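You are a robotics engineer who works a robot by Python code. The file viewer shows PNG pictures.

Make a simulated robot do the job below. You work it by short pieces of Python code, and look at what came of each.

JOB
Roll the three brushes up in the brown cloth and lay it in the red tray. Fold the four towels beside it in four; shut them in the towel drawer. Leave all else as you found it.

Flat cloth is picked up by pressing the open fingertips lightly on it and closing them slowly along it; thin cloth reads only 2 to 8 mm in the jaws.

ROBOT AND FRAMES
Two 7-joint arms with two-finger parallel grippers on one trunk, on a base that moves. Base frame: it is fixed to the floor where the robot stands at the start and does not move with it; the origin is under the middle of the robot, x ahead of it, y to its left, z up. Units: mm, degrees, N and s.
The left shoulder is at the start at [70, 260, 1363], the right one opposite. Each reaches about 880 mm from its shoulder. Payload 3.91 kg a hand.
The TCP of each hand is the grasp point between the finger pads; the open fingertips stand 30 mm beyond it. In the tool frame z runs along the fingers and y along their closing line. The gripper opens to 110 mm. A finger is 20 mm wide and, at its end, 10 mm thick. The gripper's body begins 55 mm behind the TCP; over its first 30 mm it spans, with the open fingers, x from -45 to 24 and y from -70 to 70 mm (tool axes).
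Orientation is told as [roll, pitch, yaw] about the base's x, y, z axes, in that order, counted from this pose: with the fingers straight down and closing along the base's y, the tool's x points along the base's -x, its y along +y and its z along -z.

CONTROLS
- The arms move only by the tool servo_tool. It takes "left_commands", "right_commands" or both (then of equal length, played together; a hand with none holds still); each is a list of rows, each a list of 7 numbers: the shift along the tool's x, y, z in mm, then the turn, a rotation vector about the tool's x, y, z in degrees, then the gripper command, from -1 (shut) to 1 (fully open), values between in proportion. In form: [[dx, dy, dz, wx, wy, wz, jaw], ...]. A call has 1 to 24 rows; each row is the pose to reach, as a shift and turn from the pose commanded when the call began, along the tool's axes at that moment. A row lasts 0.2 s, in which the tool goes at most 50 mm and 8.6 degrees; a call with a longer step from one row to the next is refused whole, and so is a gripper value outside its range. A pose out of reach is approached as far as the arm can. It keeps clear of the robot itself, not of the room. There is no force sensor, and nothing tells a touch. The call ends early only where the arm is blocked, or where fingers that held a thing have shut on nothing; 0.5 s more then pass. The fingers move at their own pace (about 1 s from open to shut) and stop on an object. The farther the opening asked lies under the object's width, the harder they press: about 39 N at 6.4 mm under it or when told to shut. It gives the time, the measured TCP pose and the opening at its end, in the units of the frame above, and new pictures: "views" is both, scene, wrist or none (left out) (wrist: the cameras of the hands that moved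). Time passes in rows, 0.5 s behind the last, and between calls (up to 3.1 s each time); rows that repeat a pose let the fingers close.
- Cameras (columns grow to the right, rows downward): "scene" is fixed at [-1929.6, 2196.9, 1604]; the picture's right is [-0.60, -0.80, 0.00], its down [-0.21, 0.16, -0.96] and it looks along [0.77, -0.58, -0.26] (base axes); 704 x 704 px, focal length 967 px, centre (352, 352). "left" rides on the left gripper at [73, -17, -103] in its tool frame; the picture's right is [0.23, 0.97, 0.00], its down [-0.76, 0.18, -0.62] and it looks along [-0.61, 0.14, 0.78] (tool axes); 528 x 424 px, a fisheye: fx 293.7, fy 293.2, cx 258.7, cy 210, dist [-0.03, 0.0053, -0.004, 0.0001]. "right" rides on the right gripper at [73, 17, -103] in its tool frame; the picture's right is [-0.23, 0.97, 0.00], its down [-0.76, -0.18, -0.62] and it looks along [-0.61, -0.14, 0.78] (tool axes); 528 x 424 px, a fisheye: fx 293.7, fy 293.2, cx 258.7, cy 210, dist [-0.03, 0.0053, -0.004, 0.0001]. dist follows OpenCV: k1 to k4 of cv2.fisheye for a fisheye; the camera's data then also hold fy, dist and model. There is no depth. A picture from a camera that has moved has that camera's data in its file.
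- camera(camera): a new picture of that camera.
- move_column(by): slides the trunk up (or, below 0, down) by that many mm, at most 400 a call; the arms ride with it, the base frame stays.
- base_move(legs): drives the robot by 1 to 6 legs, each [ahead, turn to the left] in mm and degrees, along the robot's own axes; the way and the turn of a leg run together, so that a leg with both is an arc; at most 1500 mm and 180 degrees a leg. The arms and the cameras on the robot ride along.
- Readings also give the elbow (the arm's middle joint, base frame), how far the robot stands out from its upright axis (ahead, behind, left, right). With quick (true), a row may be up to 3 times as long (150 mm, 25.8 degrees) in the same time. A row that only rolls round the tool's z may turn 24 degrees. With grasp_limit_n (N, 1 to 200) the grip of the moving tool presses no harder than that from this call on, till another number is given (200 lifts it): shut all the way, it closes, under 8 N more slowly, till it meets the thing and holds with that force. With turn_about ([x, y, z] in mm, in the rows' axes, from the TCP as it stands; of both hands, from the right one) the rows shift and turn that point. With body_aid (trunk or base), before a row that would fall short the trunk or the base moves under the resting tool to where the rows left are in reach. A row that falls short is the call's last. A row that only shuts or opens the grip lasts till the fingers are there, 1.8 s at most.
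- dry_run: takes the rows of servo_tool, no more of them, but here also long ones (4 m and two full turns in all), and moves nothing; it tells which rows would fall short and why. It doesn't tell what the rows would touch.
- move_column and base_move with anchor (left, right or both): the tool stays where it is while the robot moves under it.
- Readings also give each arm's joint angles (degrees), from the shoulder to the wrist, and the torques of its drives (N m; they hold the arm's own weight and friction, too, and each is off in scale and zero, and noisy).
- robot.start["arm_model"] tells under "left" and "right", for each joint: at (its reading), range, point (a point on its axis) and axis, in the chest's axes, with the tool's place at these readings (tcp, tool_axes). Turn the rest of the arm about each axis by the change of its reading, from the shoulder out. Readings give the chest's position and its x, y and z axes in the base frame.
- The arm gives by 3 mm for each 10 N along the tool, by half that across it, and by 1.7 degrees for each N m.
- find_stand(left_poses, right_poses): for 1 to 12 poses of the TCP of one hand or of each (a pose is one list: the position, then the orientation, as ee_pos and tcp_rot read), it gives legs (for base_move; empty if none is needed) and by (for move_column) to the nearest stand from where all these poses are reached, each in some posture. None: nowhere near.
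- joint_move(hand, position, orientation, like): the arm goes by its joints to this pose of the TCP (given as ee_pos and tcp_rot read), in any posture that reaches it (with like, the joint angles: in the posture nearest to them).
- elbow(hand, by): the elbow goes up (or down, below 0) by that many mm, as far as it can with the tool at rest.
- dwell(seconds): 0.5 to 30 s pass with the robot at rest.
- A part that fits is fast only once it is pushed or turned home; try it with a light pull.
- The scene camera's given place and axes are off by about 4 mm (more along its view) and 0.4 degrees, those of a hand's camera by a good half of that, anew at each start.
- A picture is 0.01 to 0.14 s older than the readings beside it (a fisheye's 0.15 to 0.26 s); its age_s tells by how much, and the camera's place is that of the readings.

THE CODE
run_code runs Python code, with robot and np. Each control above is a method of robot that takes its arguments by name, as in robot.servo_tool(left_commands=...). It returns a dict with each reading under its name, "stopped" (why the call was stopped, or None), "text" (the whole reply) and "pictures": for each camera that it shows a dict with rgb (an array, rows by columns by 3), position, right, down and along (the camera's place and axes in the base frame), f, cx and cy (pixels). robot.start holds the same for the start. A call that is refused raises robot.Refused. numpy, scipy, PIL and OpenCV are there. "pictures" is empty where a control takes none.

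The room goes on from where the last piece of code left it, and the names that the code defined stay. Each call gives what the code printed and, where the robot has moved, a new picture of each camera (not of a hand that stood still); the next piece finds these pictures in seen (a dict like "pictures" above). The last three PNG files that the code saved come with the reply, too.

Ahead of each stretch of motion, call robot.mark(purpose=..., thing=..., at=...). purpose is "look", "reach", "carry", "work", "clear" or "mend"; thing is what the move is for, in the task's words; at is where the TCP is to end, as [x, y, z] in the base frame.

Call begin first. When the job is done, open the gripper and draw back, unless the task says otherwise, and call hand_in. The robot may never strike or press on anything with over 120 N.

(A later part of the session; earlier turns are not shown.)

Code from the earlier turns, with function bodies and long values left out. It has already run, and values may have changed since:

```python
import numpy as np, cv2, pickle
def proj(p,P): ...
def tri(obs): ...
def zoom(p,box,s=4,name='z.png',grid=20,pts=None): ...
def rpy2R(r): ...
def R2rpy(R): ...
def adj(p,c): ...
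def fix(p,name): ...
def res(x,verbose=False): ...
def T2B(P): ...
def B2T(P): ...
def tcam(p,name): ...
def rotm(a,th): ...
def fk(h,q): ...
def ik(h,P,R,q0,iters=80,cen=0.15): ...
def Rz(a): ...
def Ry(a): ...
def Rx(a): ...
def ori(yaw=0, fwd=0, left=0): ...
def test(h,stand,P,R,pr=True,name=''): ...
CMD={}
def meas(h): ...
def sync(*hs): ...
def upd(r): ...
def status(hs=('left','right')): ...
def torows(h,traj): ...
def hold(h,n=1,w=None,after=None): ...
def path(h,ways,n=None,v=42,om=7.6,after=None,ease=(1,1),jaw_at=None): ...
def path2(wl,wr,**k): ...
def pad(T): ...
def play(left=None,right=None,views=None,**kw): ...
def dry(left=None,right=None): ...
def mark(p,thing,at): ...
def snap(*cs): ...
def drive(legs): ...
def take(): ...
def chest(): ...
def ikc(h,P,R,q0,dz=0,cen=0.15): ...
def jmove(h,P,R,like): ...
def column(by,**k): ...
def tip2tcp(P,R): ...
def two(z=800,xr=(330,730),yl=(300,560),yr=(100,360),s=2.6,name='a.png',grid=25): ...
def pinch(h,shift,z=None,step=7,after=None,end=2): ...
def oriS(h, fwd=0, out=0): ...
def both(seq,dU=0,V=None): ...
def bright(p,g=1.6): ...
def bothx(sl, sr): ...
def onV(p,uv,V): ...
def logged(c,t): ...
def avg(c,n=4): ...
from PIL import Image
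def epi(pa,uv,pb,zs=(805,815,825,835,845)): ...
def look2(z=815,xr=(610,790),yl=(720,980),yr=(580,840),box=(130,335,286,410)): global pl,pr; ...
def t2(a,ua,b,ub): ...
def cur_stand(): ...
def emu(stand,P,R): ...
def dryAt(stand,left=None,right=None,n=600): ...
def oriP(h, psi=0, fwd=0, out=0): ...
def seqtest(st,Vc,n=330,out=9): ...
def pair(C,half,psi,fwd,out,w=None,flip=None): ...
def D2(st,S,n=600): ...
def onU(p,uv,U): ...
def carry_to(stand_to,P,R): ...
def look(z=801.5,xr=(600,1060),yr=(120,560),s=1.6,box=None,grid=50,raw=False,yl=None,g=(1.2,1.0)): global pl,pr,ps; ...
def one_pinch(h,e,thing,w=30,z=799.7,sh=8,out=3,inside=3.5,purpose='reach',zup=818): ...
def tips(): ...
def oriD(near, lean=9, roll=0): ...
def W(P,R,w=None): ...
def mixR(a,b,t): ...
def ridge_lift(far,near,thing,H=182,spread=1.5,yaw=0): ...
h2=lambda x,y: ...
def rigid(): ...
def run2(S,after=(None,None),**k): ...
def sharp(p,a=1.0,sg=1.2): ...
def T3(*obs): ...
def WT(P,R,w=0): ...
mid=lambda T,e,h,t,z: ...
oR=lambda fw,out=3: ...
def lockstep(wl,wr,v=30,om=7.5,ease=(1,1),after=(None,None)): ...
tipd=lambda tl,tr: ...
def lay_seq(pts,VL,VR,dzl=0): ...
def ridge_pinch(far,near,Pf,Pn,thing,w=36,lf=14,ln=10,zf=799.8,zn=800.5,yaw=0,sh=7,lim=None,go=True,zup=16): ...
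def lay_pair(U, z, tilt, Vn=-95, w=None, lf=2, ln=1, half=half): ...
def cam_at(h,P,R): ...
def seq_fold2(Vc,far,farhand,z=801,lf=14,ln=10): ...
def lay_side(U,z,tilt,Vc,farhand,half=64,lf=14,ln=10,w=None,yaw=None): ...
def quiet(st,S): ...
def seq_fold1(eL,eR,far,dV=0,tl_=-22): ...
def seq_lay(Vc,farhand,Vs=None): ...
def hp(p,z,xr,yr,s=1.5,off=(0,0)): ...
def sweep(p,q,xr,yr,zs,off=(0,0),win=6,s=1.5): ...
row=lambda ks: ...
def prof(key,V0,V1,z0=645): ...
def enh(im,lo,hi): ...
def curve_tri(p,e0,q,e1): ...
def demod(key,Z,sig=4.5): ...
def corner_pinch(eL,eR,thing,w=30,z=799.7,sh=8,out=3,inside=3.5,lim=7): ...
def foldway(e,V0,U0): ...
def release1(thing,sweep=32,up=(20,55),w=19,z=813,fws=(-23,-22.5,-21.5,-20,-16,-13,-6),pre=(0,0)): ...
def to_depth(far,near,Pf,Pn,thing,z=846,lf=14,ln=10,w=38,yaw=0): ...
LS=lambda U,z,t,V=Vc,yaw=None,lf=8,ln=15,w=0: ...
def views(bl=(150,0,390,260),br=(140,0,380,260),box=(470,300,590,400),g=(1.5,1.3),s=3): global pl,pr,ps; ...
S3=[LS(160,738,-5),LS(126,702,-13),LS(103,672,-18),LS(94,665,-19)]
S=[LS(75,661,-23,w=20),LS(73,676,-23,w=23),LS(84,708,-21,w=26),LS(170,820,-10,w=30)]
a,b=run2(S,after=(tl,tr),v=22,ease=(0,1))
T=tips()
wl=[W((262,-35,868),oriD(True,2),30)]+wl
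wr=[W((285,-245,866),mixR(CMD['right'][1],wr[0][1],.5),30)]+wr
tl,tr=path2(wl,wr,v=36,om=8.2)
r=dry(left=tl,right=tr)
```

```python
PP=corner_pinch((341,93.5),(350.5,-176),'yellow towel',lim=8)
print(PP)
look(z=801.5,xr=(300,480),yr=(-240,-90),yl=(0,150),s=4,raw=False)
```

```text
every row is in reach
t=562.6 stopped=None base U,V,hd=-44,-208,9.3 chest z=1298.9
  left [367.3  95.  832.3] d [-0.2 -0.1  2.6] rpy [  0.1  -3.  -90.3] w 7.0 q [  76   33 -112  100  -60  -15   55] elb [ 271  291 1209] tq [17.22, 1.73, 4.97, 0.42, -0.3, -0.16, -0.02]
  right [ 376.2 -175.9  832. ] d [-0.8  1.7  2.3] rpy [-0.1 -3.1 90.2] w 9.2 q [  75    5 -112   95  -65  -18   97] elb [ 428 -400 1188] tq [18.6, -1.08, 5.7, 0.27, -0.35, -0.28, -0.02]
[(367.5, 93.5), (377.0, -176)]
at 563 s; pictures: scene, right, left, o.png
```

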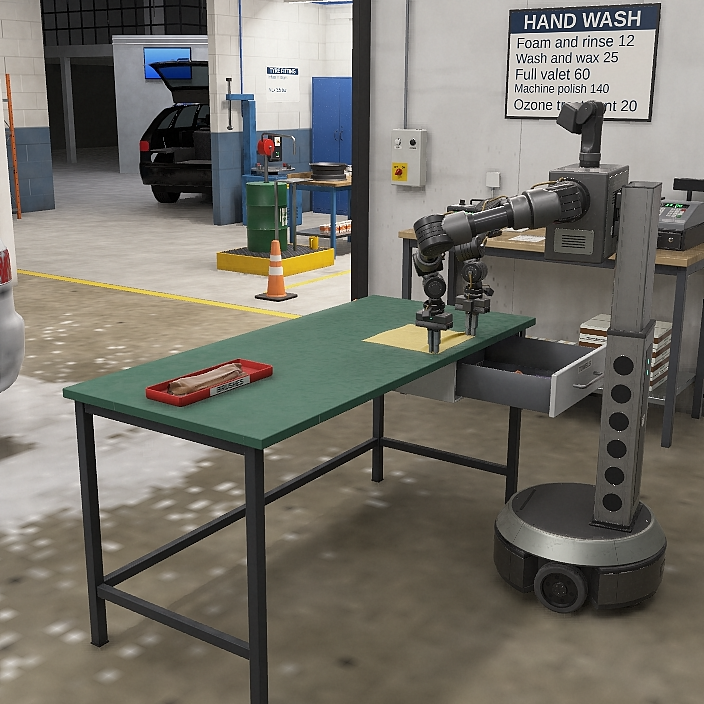

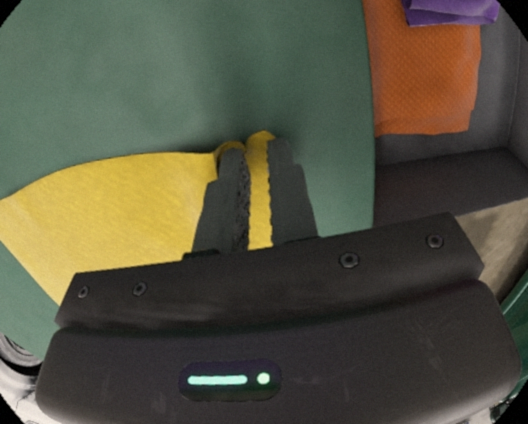

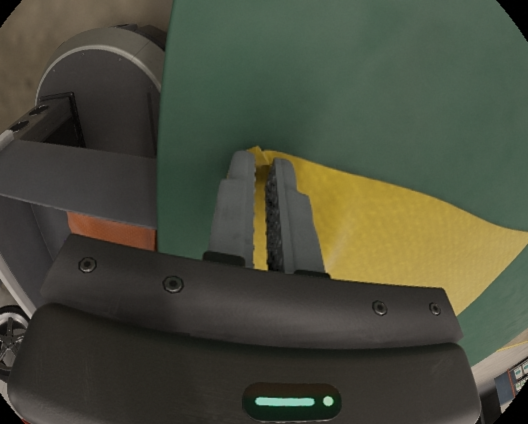

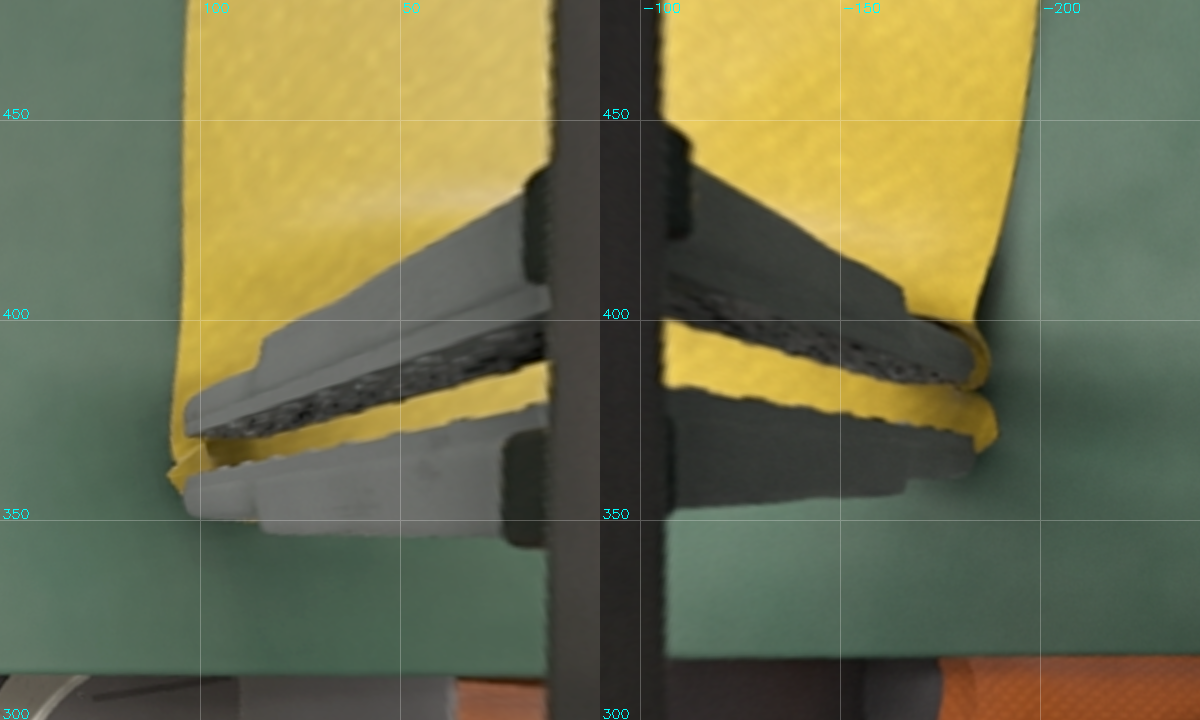

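```python
far=494
tl=[(CMD['left'][0]+[0,0,d],CMD['left'][1],0) for d in(1.1,2.2,3.4)]; tr=[(CMD['right'][0]+[0,0,d],CMD['right'][1],0) for d in(1.1,2.2,3.4)]
wl,wr=bothx([(366,93.5,822,-2,3,0),(343,94,885,-14,3,0),(far-198,94,935,-22,3,0)],[(375,-176,822,-2,3,0),(350,-175.7,885,-14,3,0),(far-193,-175.7,935,-22,3,0)])
a,b=path2(wl,wr,v=20,after=(tl,tr)); tl+=a; tr+=b; print(len(tl),tipd(tl,tr))
r=dry(left=tl,right=tr); assert 'every row' in r['text']
mark('work','yellow towel',(310,-41,963)); play(left=tl,right=tr,grasp_limit_n=14); status()
look(z=801.5,xr=(290,620),yr=(-250,0),yl=(-80,170),s=2.4,raw=False,box=(370,280,540,360))
```

```text
13 [270, 270, 270, 270, 270, 270, 270, 270, 270, 270, 270, 270, 270]
every row is in reach
t=565.6 stopped=None base U,V,hd=-44,-208,9.3 chest z=1301.5
  left [306.8  96.6 962.9] d [-0.4  1.   0.1] rpy [-22.1  -2.9 -88.7] w 1.9 q [  94   32 -117  111  -71   16   68] elb [ 285  290 1313] tq [19.6, 0.48, 6.54, -0.08, -0.48, 0.44, -0.04]
  right [ 312.3 -176.1  963.3] d [0.  1.2 0.5] rpy [22.  -2.7 88.9] w 2.2 q [  86    8 -103  108  -69   12  109] elb [ 445 -419 1265] tq [19.4, -0.89, 7.81, 0.08, 0.37, 0.28, 0.13]
at 566 s; pictures: scene, right, left, o.png
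```

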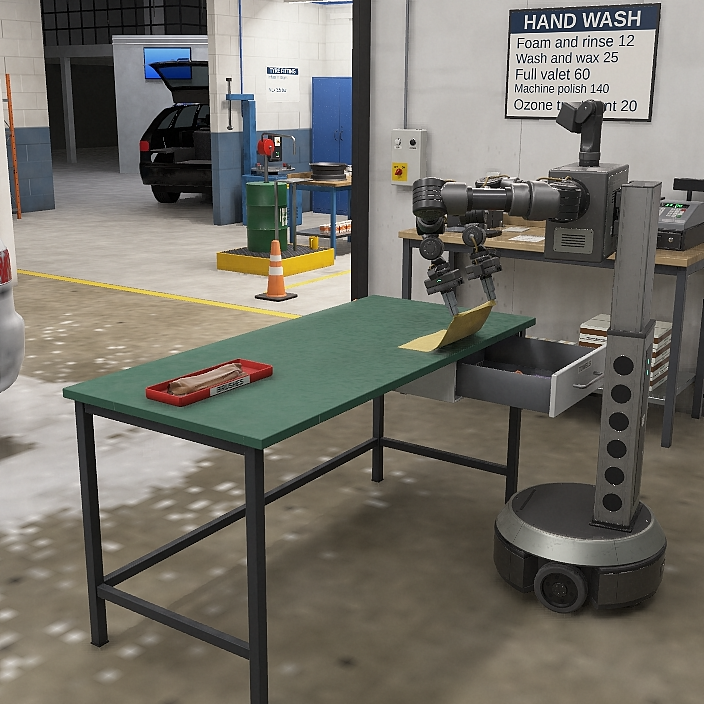

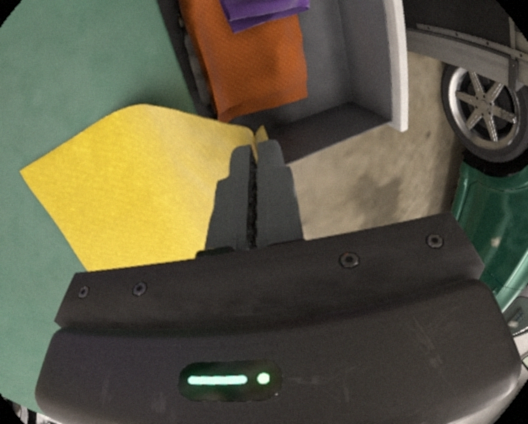

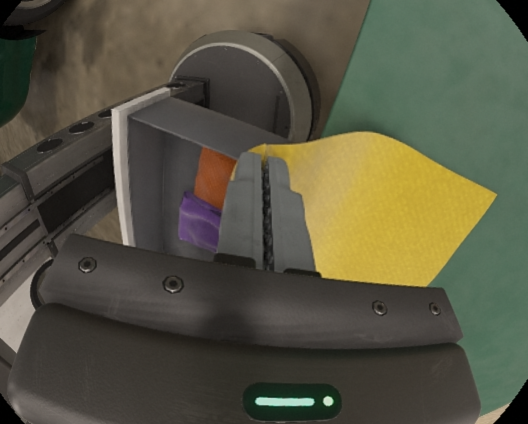

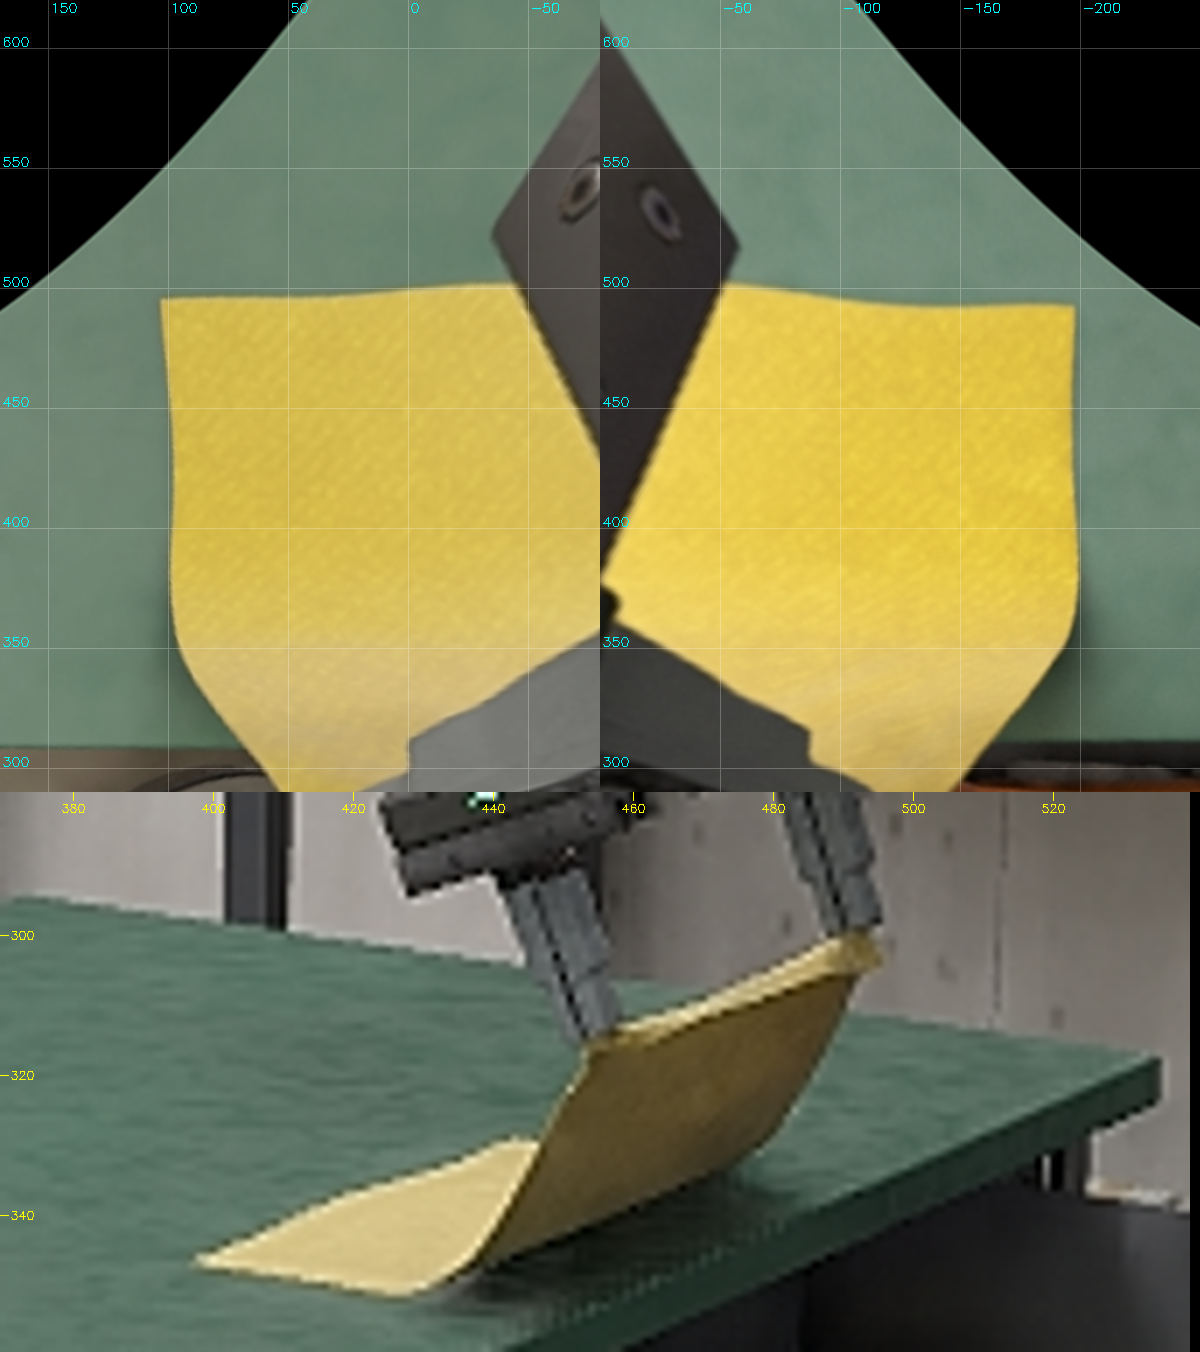

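```python
ps=avg('scene',16); pl=avg('left',8); pr=avg('right',8)
a=zoom(bright(pl,1.3),(215,120,315,200),s=6,name=None); b=zoom(bright(pr,1.2),(205,105,305,185),s=6,name=None); c=zoom(ps,(435,285,510,335),s=16,name=None)
Image.fromarray(np.vstack([np.hstack([a,b]),c])).save('/tmp/z.png')
print([proj(ps,t) for t in tips()])
```

```text
[array([455.1, 314. ]), array([492.5, 299.2])]
at 566 s; pictures: z.png
```

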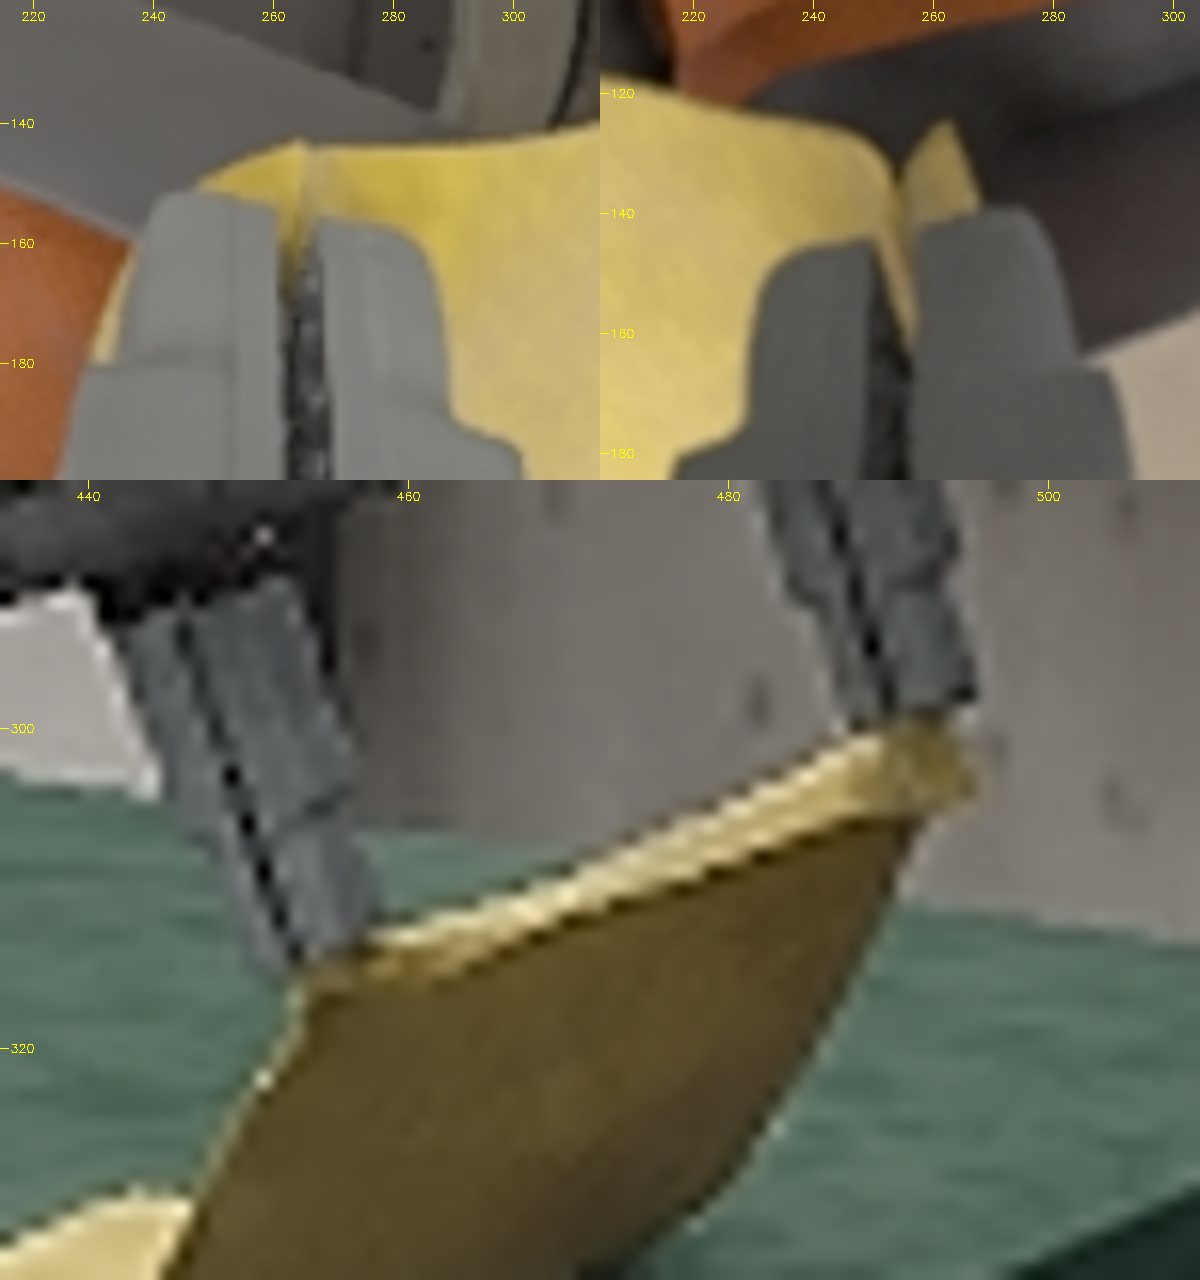

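```python
eL=(465,86.5); eR=(468,-183.3)
wl,wr=bothx(foldway(eL,94,296),foldway(eR,-175.7,301))
tl,tr=lockstep(wl,wr,v=24); print(len(tl),tipd(tl,tr))
r=dry(left=tl,right=tr); assert 'every row' in r['text']
mark('work','yellow towel',(wl[-1][0]+wr[-1][0])/2); play(left=tl,right=tr); status()
look(z=801.5,xr=(290,560),yr=(-250,0),yl=(-80,170),s=2.4,raw=False,box=(370,295,520,365))
```

```text
11 [270, 270, 270, 270, 270, 270, 270, 270, 270, 270, 270]
left hand would fall short: row 11 (row 11: joint 3 at its end (1 is at the shoulder); short by 4.0 mm and 0.0 degrees; another posture of the arm reaches the last pose; with body_aid the robot looks for a place from which the rows are in reach)
Traceback (most recent call last):
  File "code252", line 4, in <module>
    r=dry(left=tl,right=tr); assert 'every row' in r['text']
                                    ^^^^^^^^^^^^^^^^^^^^^^^^
AssertionError
at 566 s; pictures: scene
```

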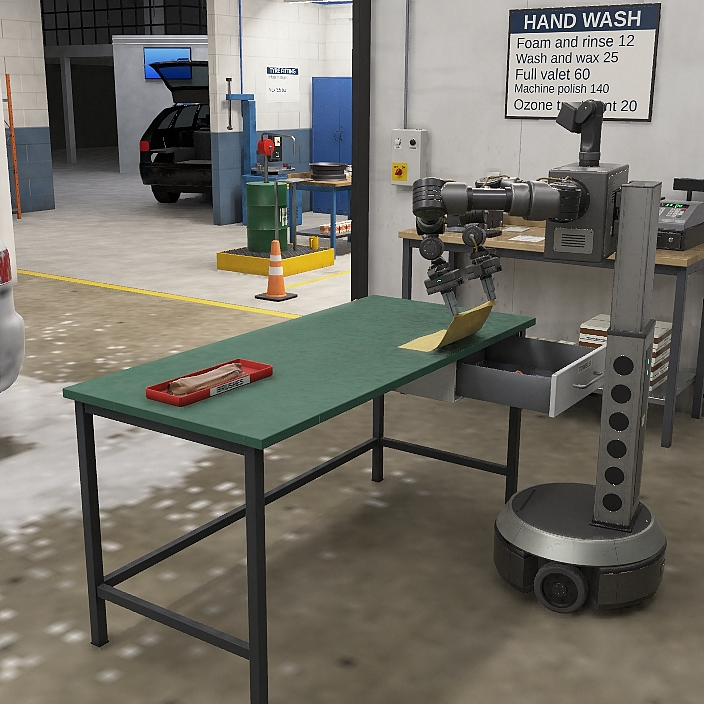

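```python
def foldway(e,V0,U0,t=-23):
    return [(U0+40,V0+(e[1]-V0)*.3,912,-22,3,0),(e[0]-55,V0+(e[1]-V0)*.8,870,-22.5,3,0),(e[0]-10,e[1],828,t,3,0),(e[0],e[1],813,t,3,0)]
wl,wr=bothx(foldway(eL,94,296),foldway(eR,-175.7,301))
tl,tr=lockstep(wl,wr,v=24); print(len(tl),tipd(tl,tr))
r=dry(left=tl,right=tr); assert 'every row' in r['text']
mark('work','yellow towel',(wl[-1][0]+wr[-1][0])/2); play(left=tl,right=tr); status()
look(z=801.5,xr=(290,560),yr=(-250,0),yl=(-80,170),s=2.4,raw=False,box=(370,295,520,365))
```

```text
11 [270, 270, 270, 270, 270, 270, 270, 270, 270, 270, 270]
every row is in reach
t=568.3 stopped=None base U,V,hd=-44,-208,9.3 chest z=1299.0
  left [476.7  88.5 840.7] d [0.  0.5 0.1] rpy [-22.9  -2.8 -88.7] w 1.9 q [  79   -1 -140   36  -67   47   32] elb [ 349   94 1202] tq [23.94, 0.51, 1.38, -4.59, -0.72, 0.3, -0.11]
  right [ 479.9 -184.   840.8] d [0.2 0.9 0.2] rpy [22.8 -2.8 89. ] w 2.2 q [  78   -4 -122   48  -65   33   66] elb [ 420 -343 1205] tq [23.9, -1.93, 5.11, -2.74, -0.22, 0.29, 0.14]
at 568 s; pictures: scene, right, left, o.png
```

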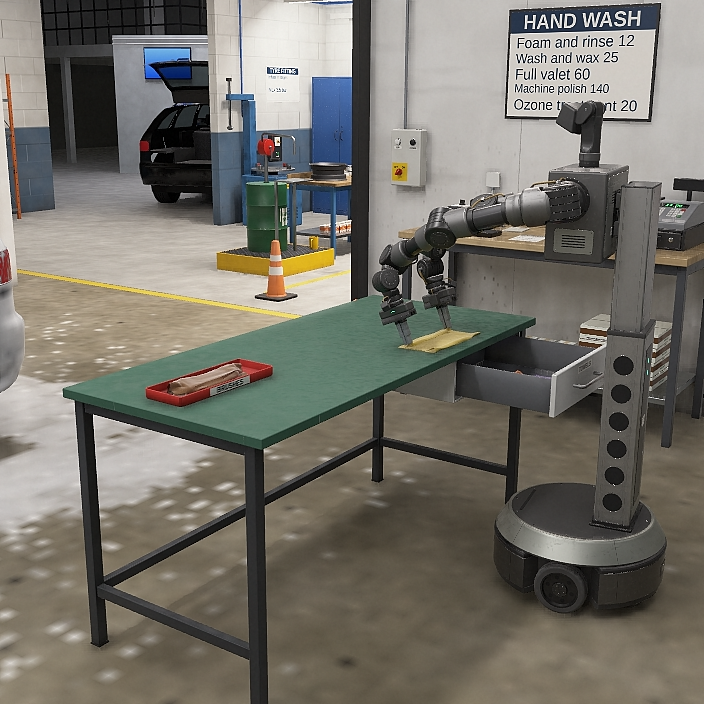

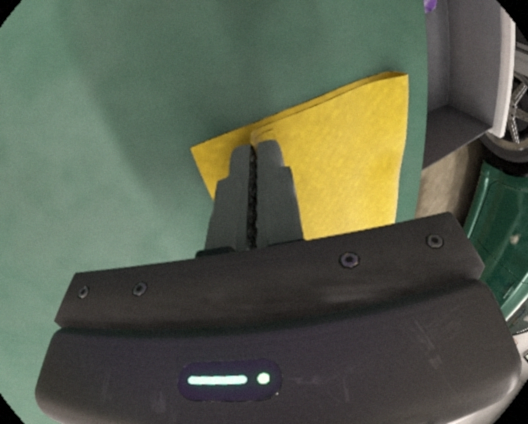

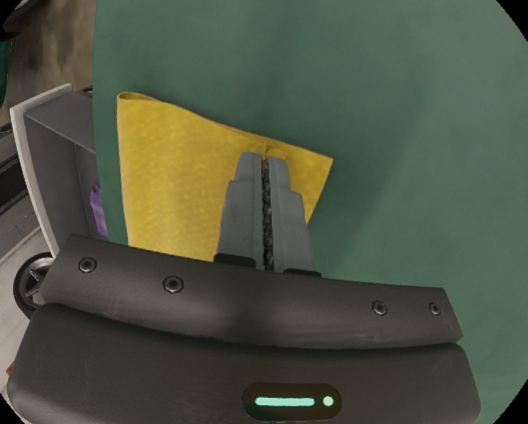

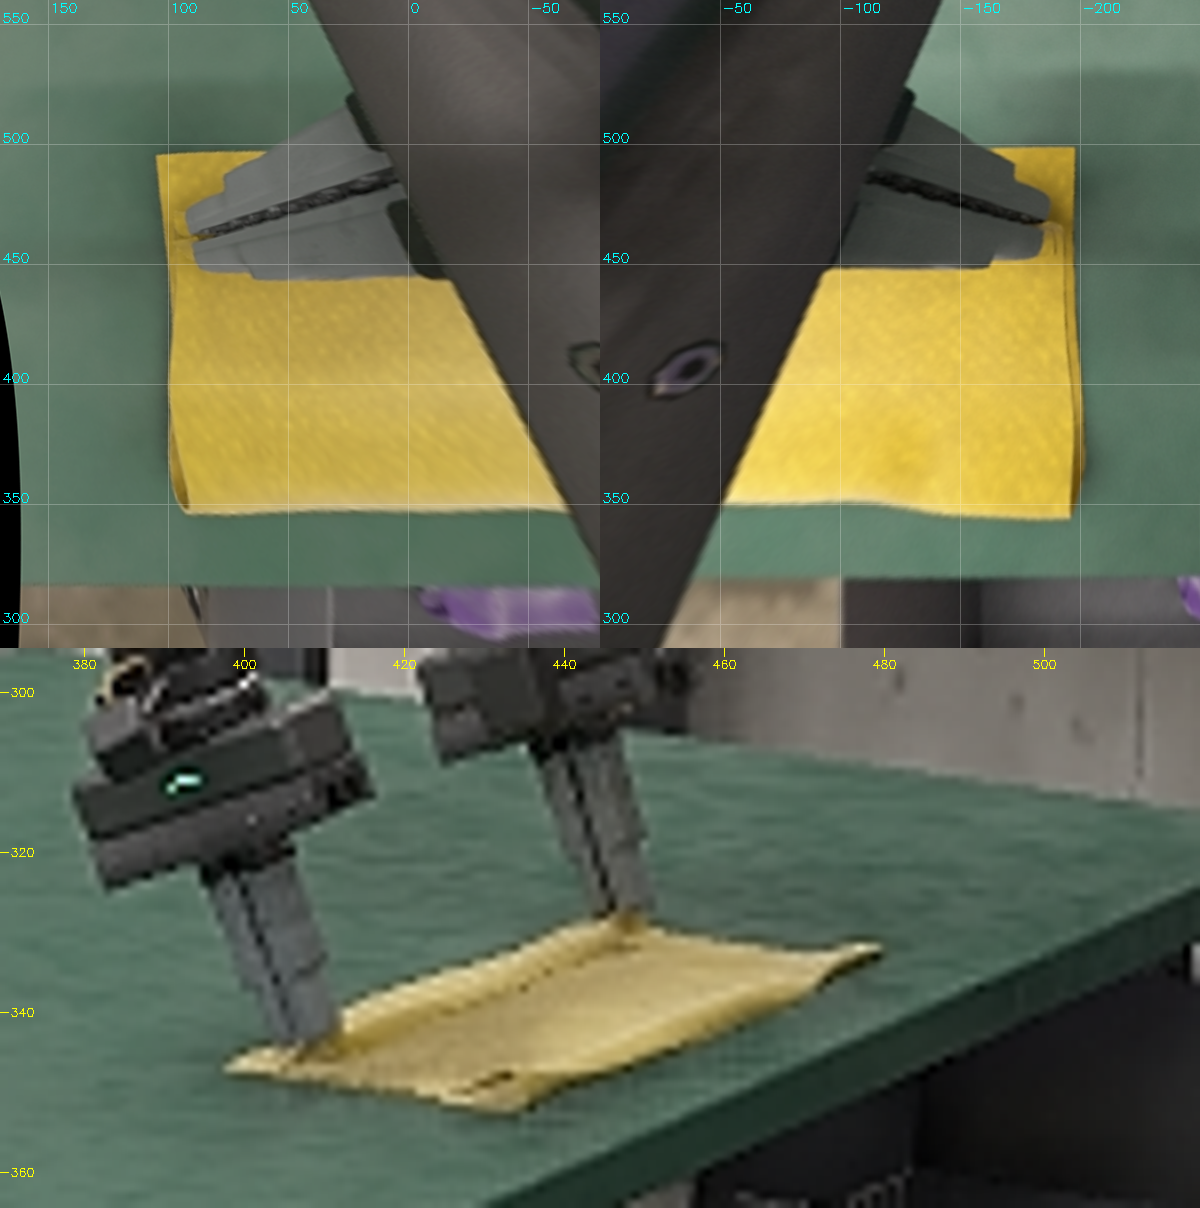

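```python
T=tips(); tl=[];tr=[]
for du,z,fw,w in((1.5,813,-21.5,26),(3,812,-18,26),(6,810.5,-14,26),(12,809.5,-11,26),(23,809,-10,26),(35,809,-10,26),(44,812,-9,26),(48,824,-8,27)):
    a,b=bothx(*[[(t[0]+du,t[1],z,fw,3,w)] for t in T]); tl+=a; tr+=b
wl,wr=bothx(*[[(t[0]+25,t[1],868,-5,3,30)] for t in T])
a,b=path2(wl,wr,after=(tl,tr),v=20,ease=(0,1)); tl+=a; tr+=b
r=dry(left=tl,right=tr); assert 'every row' in r['text']
mark('clear','yellow towel',(wl[-1][0]+wr[-1][0])/2); play(left=tl,right=tr); status()
look(z=802,xr=(290,560),yr=(-250,0),yl=(-80,170),s=2.4,raw=False,box=(370,295,520,365))
```

```text
every row is in reach
t=571.3 stopped=None base U,V,hd=-44,-208,9.3 chest z=1298.9
  left [492.9  88.  897.9] d [ 0.2 -0.1  0.1] rpy [ -5.2  -2.8 -89.6] w 28.9 q [  87   18 -117   71  -64   12   46] elb [ 332  208 1267] tq [23.53, 0.99, 6.06, -1.85, -0.28, 0.29, -0.09]
  right [ 495.6 -184.1  897.6] d [ 0.   0.7 -0.2] rpy [ 5.1 -3.  89.9] w 29.2 q [  86    5 -114   76  -64    7   81] elb [ 443 -400 1258] tq [23.06, -1.62, 7.16, -1.31, 0.21, 0.15, 0.0]
at 571 s; pictures: scene, right, left, o.png
```

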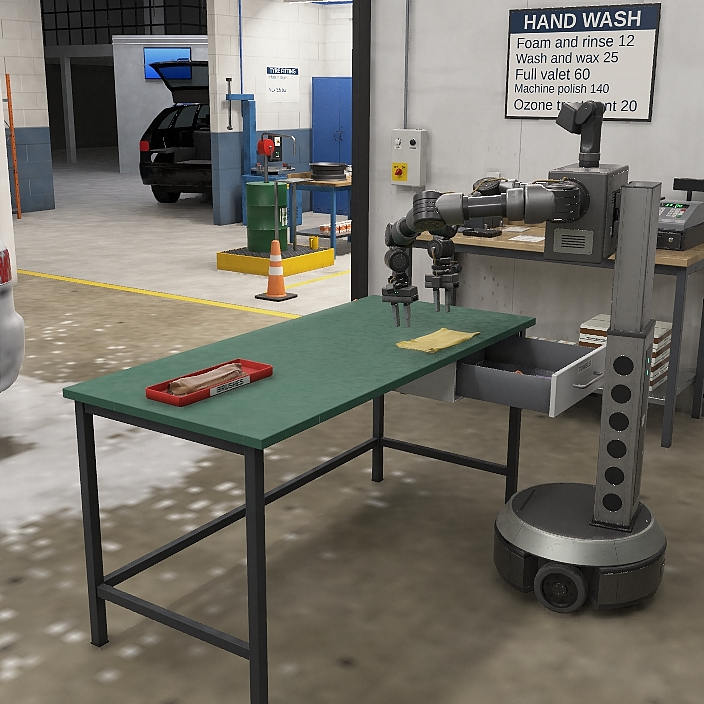

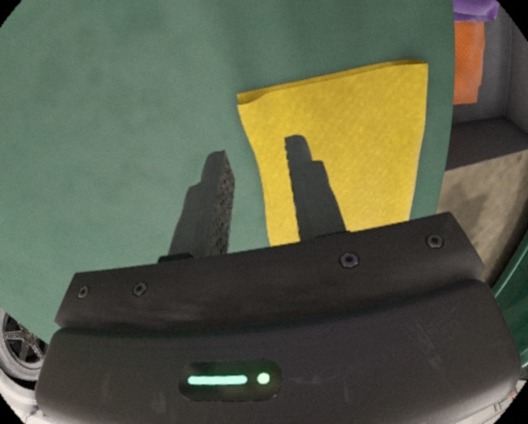

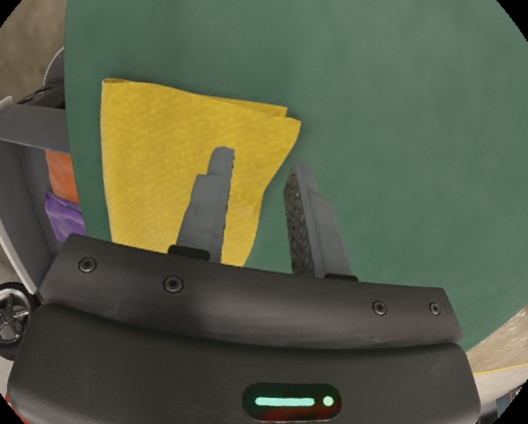

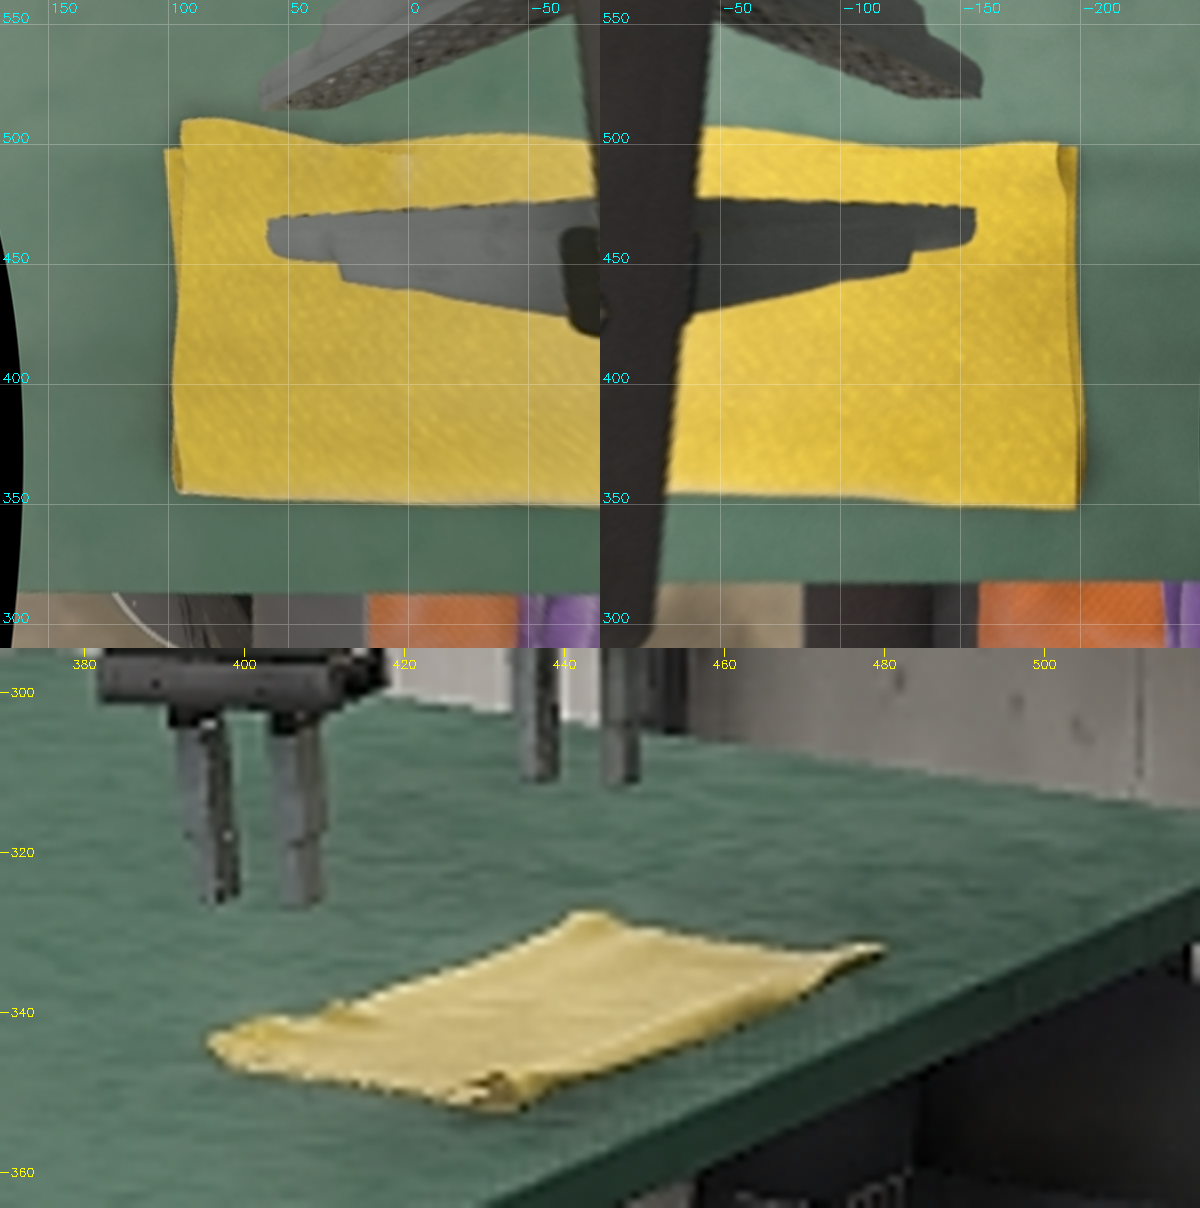

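```python
to_depth('left','right',(492,-50),(366,-50),'yellow towel')
look(z=802,xr=(300,560),yr=(-225,125),s=1.9,raw=False)
pl=avg('left',10); zoom(bright(pl,1.2),(160,50,400,200),s=5,name='/tmp/z.png');
```

```text
14
every row is in reach
t=574.4 stopped=None base U,V,hd=-44,-208,9.3 chest z=1299.2
  left [499.  -49.5 874.8] d [-0.3  0.5 -0.3] rpy [  0.1 -14.  180. ] w 37.7 q [  84   -8 -130   48  -65   32  -39] elb [ 359   40 1243] tq [23.49, 0.21, 3.22, -2.65, -0.28, 0.25, -0.01]
  right [360.6 -49.2 875.1] d [-0.2  0.8 -0.4] rpy [ -0.2  10.  179.8] w 38.1 q [  83  -20 -118   82  -68  -12   22] elb [ 382 -247 1243] tq [18.54, -3.03, 7.48, -0.68, -0.04, -0.27, 0.11]
at 574 s; pictures: scene, right, left, o.png, z.png
```

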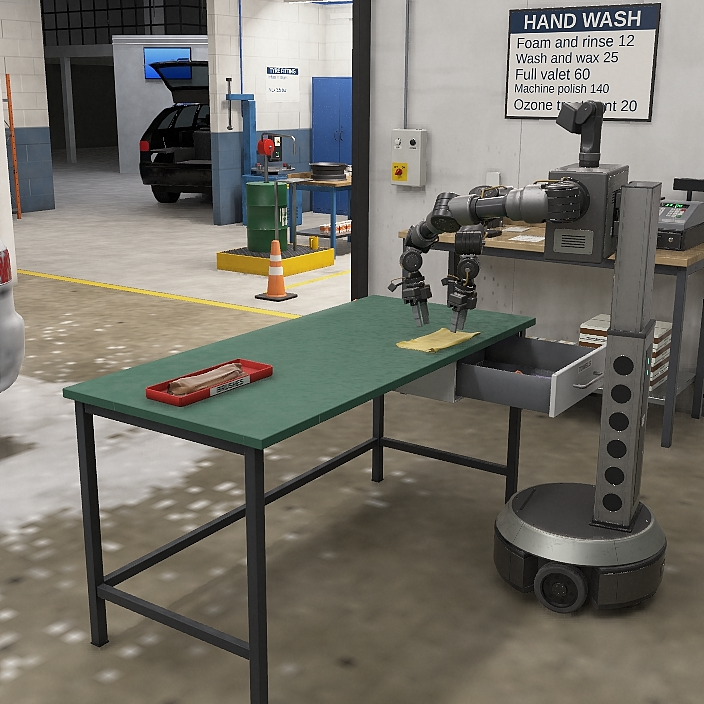

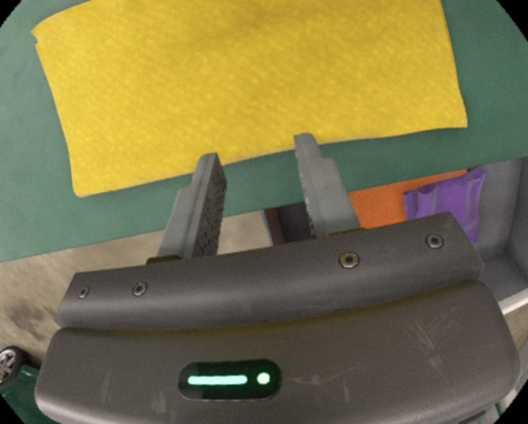

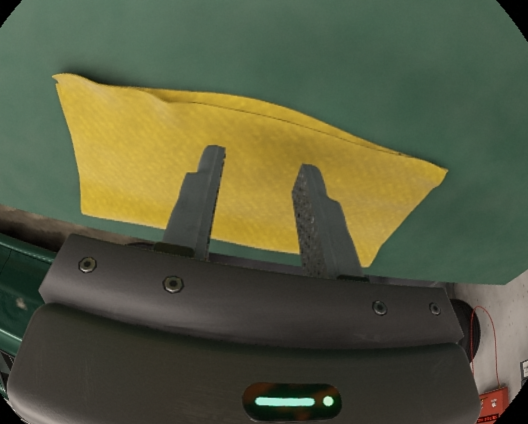

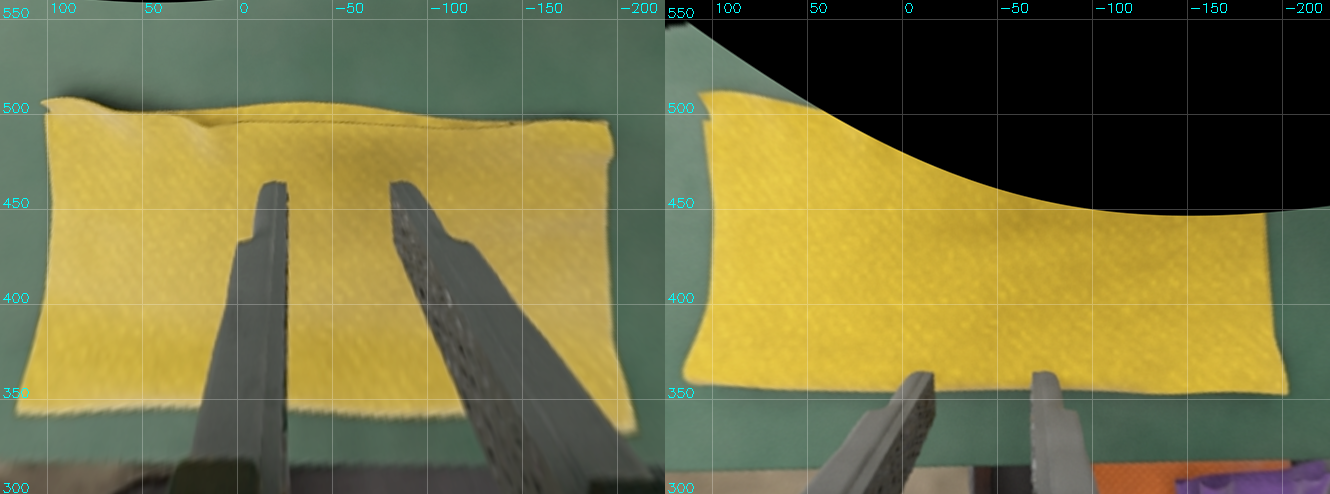

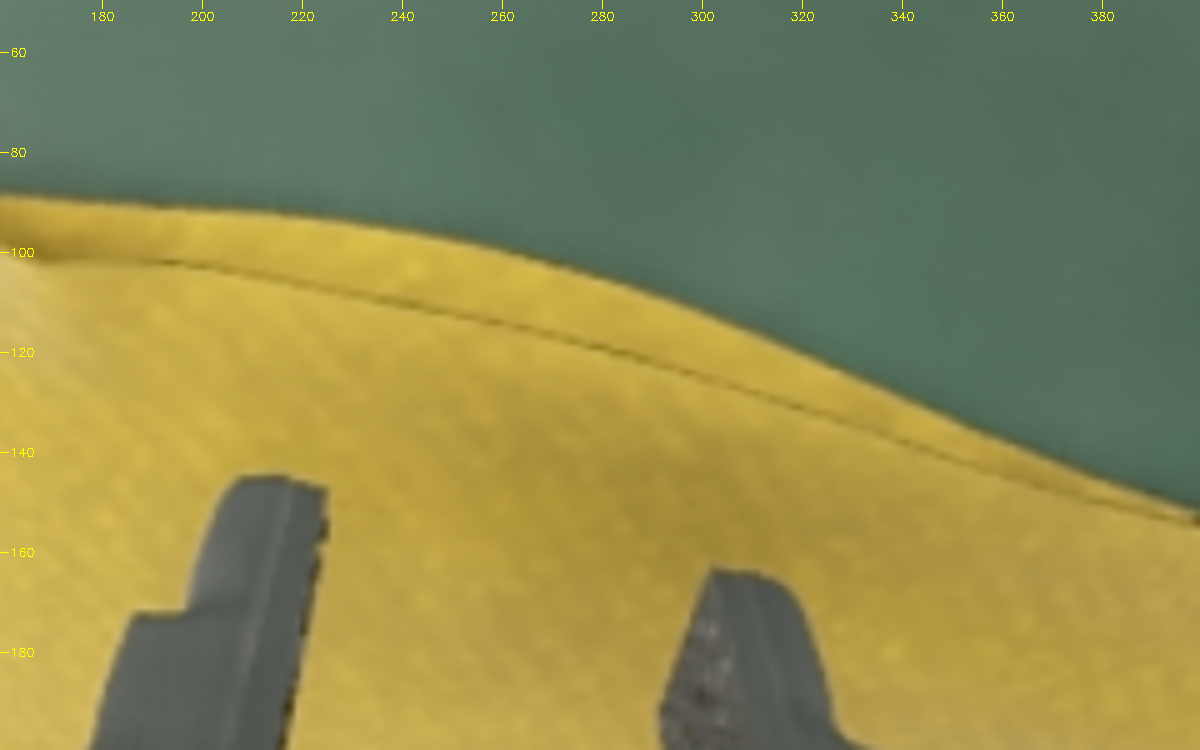

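```python
cf,cn,Rf,Rn=ridge_pinch('left','right',(502,-48),(360,-48),'yellow towel',w=38,lf=14,ln=10,zf=799.6,zn=799.7,yaw=0,lim=8,sh=-7)
look(z=802,xr=(300,560),yr=(-225,125),s=1.9,raw=False,box=(370,295,520,365))
```

```text
every row is in reach
t=578.3 stopped=None base U,V,hd=-44,-208,9.3 chest z=1298.3
  left [499.7 -54.7 832.7] d [0.2 0.3 1.6] rpy [  -0.2  -14.  -179.8] w 4.1 q [  77  -14 -135   34  -64   36  -44] elb [ 346    6 1198] tq [20.85, -1.03, 1.59, -3.3, -0.05, 0.21, -0.08]
  right [364.2 -53.1 833. ] d [-0.5  1.9  2. ] rpy [  -0.1   10.1 -179.9] w 3.0 q [  76  -19 -117   75  -67  -17   15] elb [ 376 -255 1198] tq [16.46, -3.71, 5.71, -0.47, 0.01, 0.04, 0.08]
at 579 s; pictures: scene, right, left, o.png
```

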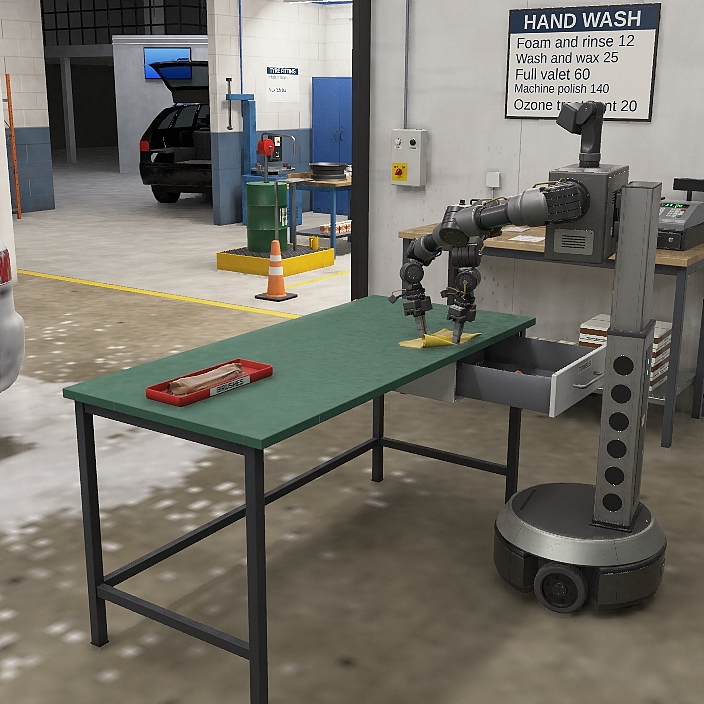

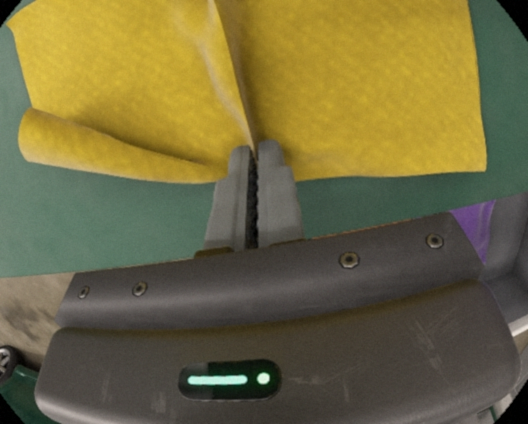

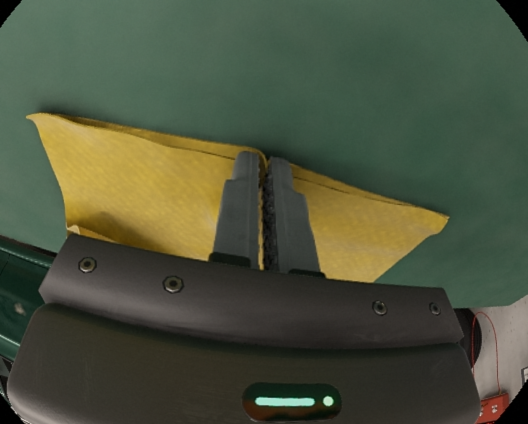

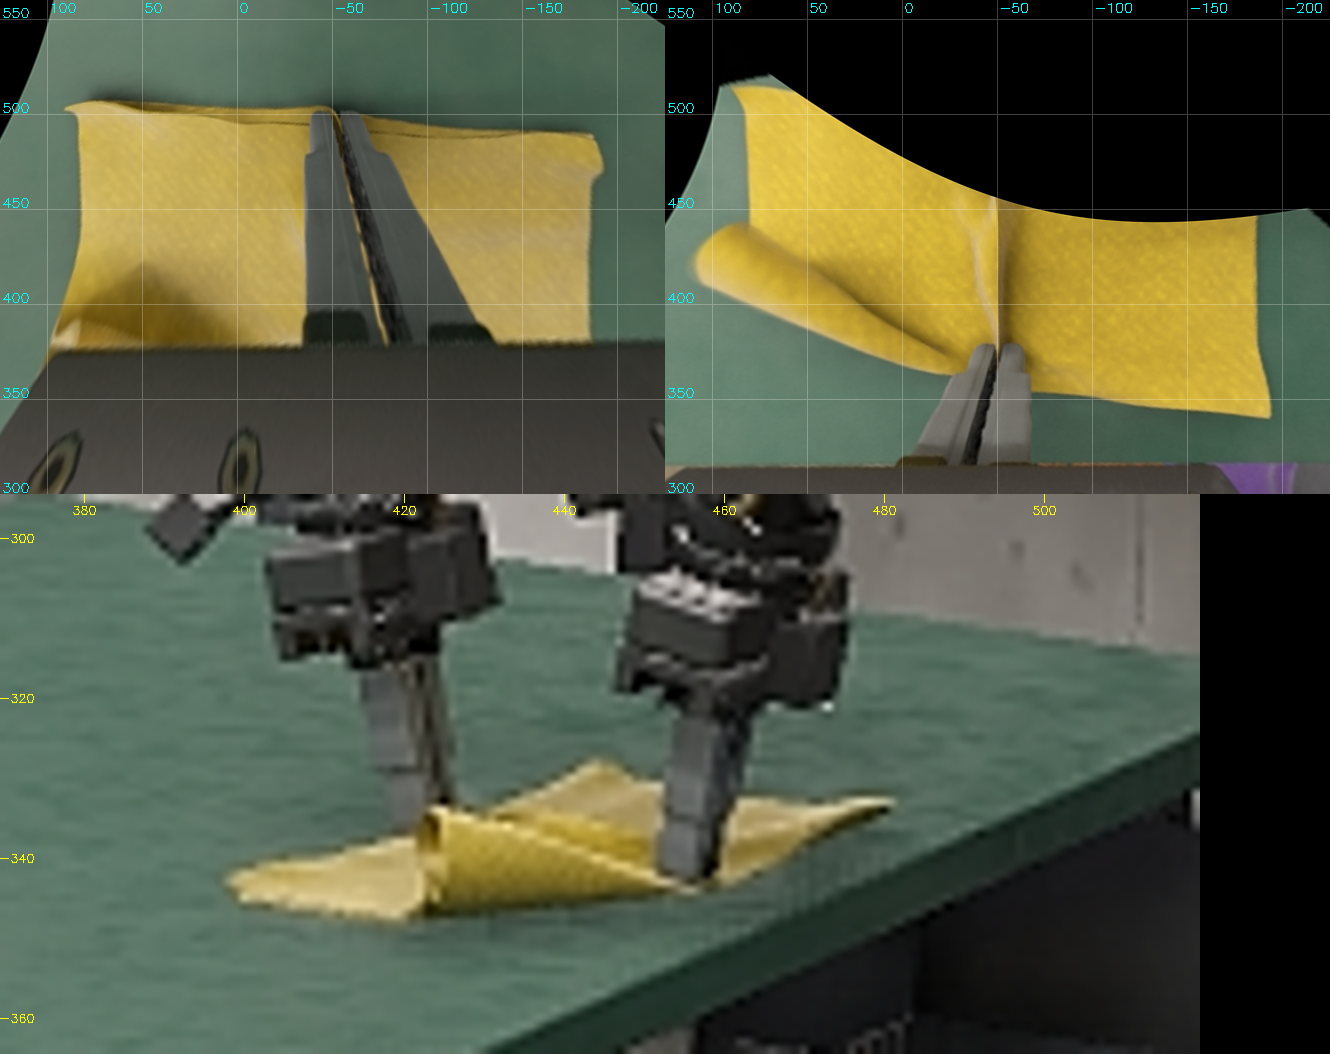

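```python
T=tips(); print(T)
wl=[W(T[0]+[1,0,22],CMD['left'][1],0),W([T[0][0]+1.5,-55,972],CMD['left'][1],0)]
wr=[W(T[1]+[-1,0,22],CMD['right'][1],0),W([T[1][0]-2,-55,972],CMD['right'][1],0)]
tl,tr=path2(wl,wr,v=20)
r=dry(left=tl,right=tr); assert 'every row' in r['text']
mark('work','yellow towel',(wl[-1][0]+wr[-1][0])/2); play(left=tl,right=tr,grasp_limit_n=15); status()
ps=avg('scene',8); pl=avg('left',4); pr=avg('right',4)
a=zoom(bright(pl,1.2),(170,40,340,270),s=4,name=None); b=zoom(bright(pr,1.1),(140,0,310,230),s=4,name=None); c=zoom(ps,(380,265,516,350),s=10,name=None)
Image.fromarray(np.vstack([np.hstack([a,b]),c])).save('/tmp/z.png')
```

```text
[array([492.3, -55. , 802. ]), array([369.8, -55. , 801.4])]
every row is in reach
t=581.4 stopped=None base U,V,hd=-44,-208,9.3 chest z=1300.1
  left [ 500.7  -55.2 1001. ] d [-0.4 -0.2 -0.1] rpy [  -0.2  -14.  -179.9] w 4.4 q [  98   -5 -122   61  -73   34  -35] elb [ 362   63 1338] tq [23.48, 2.12, 4.91, -3.83, -0.29, 0.13, -0.09]
  right [ 362.7  -54.3 1002.3] d [0.1 0.7 0.8] rpy [  -0.1   10.2 -179.9] w 2.2 q [ 101  -18 -110   95  -71    0   31] elb [ 389 -258 1355] tq [17.41, 0.84, 7.4, -2.03, 0.16, 0.02, 0.05]
at 582 s; pictures: scene, right, left, z.png
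```

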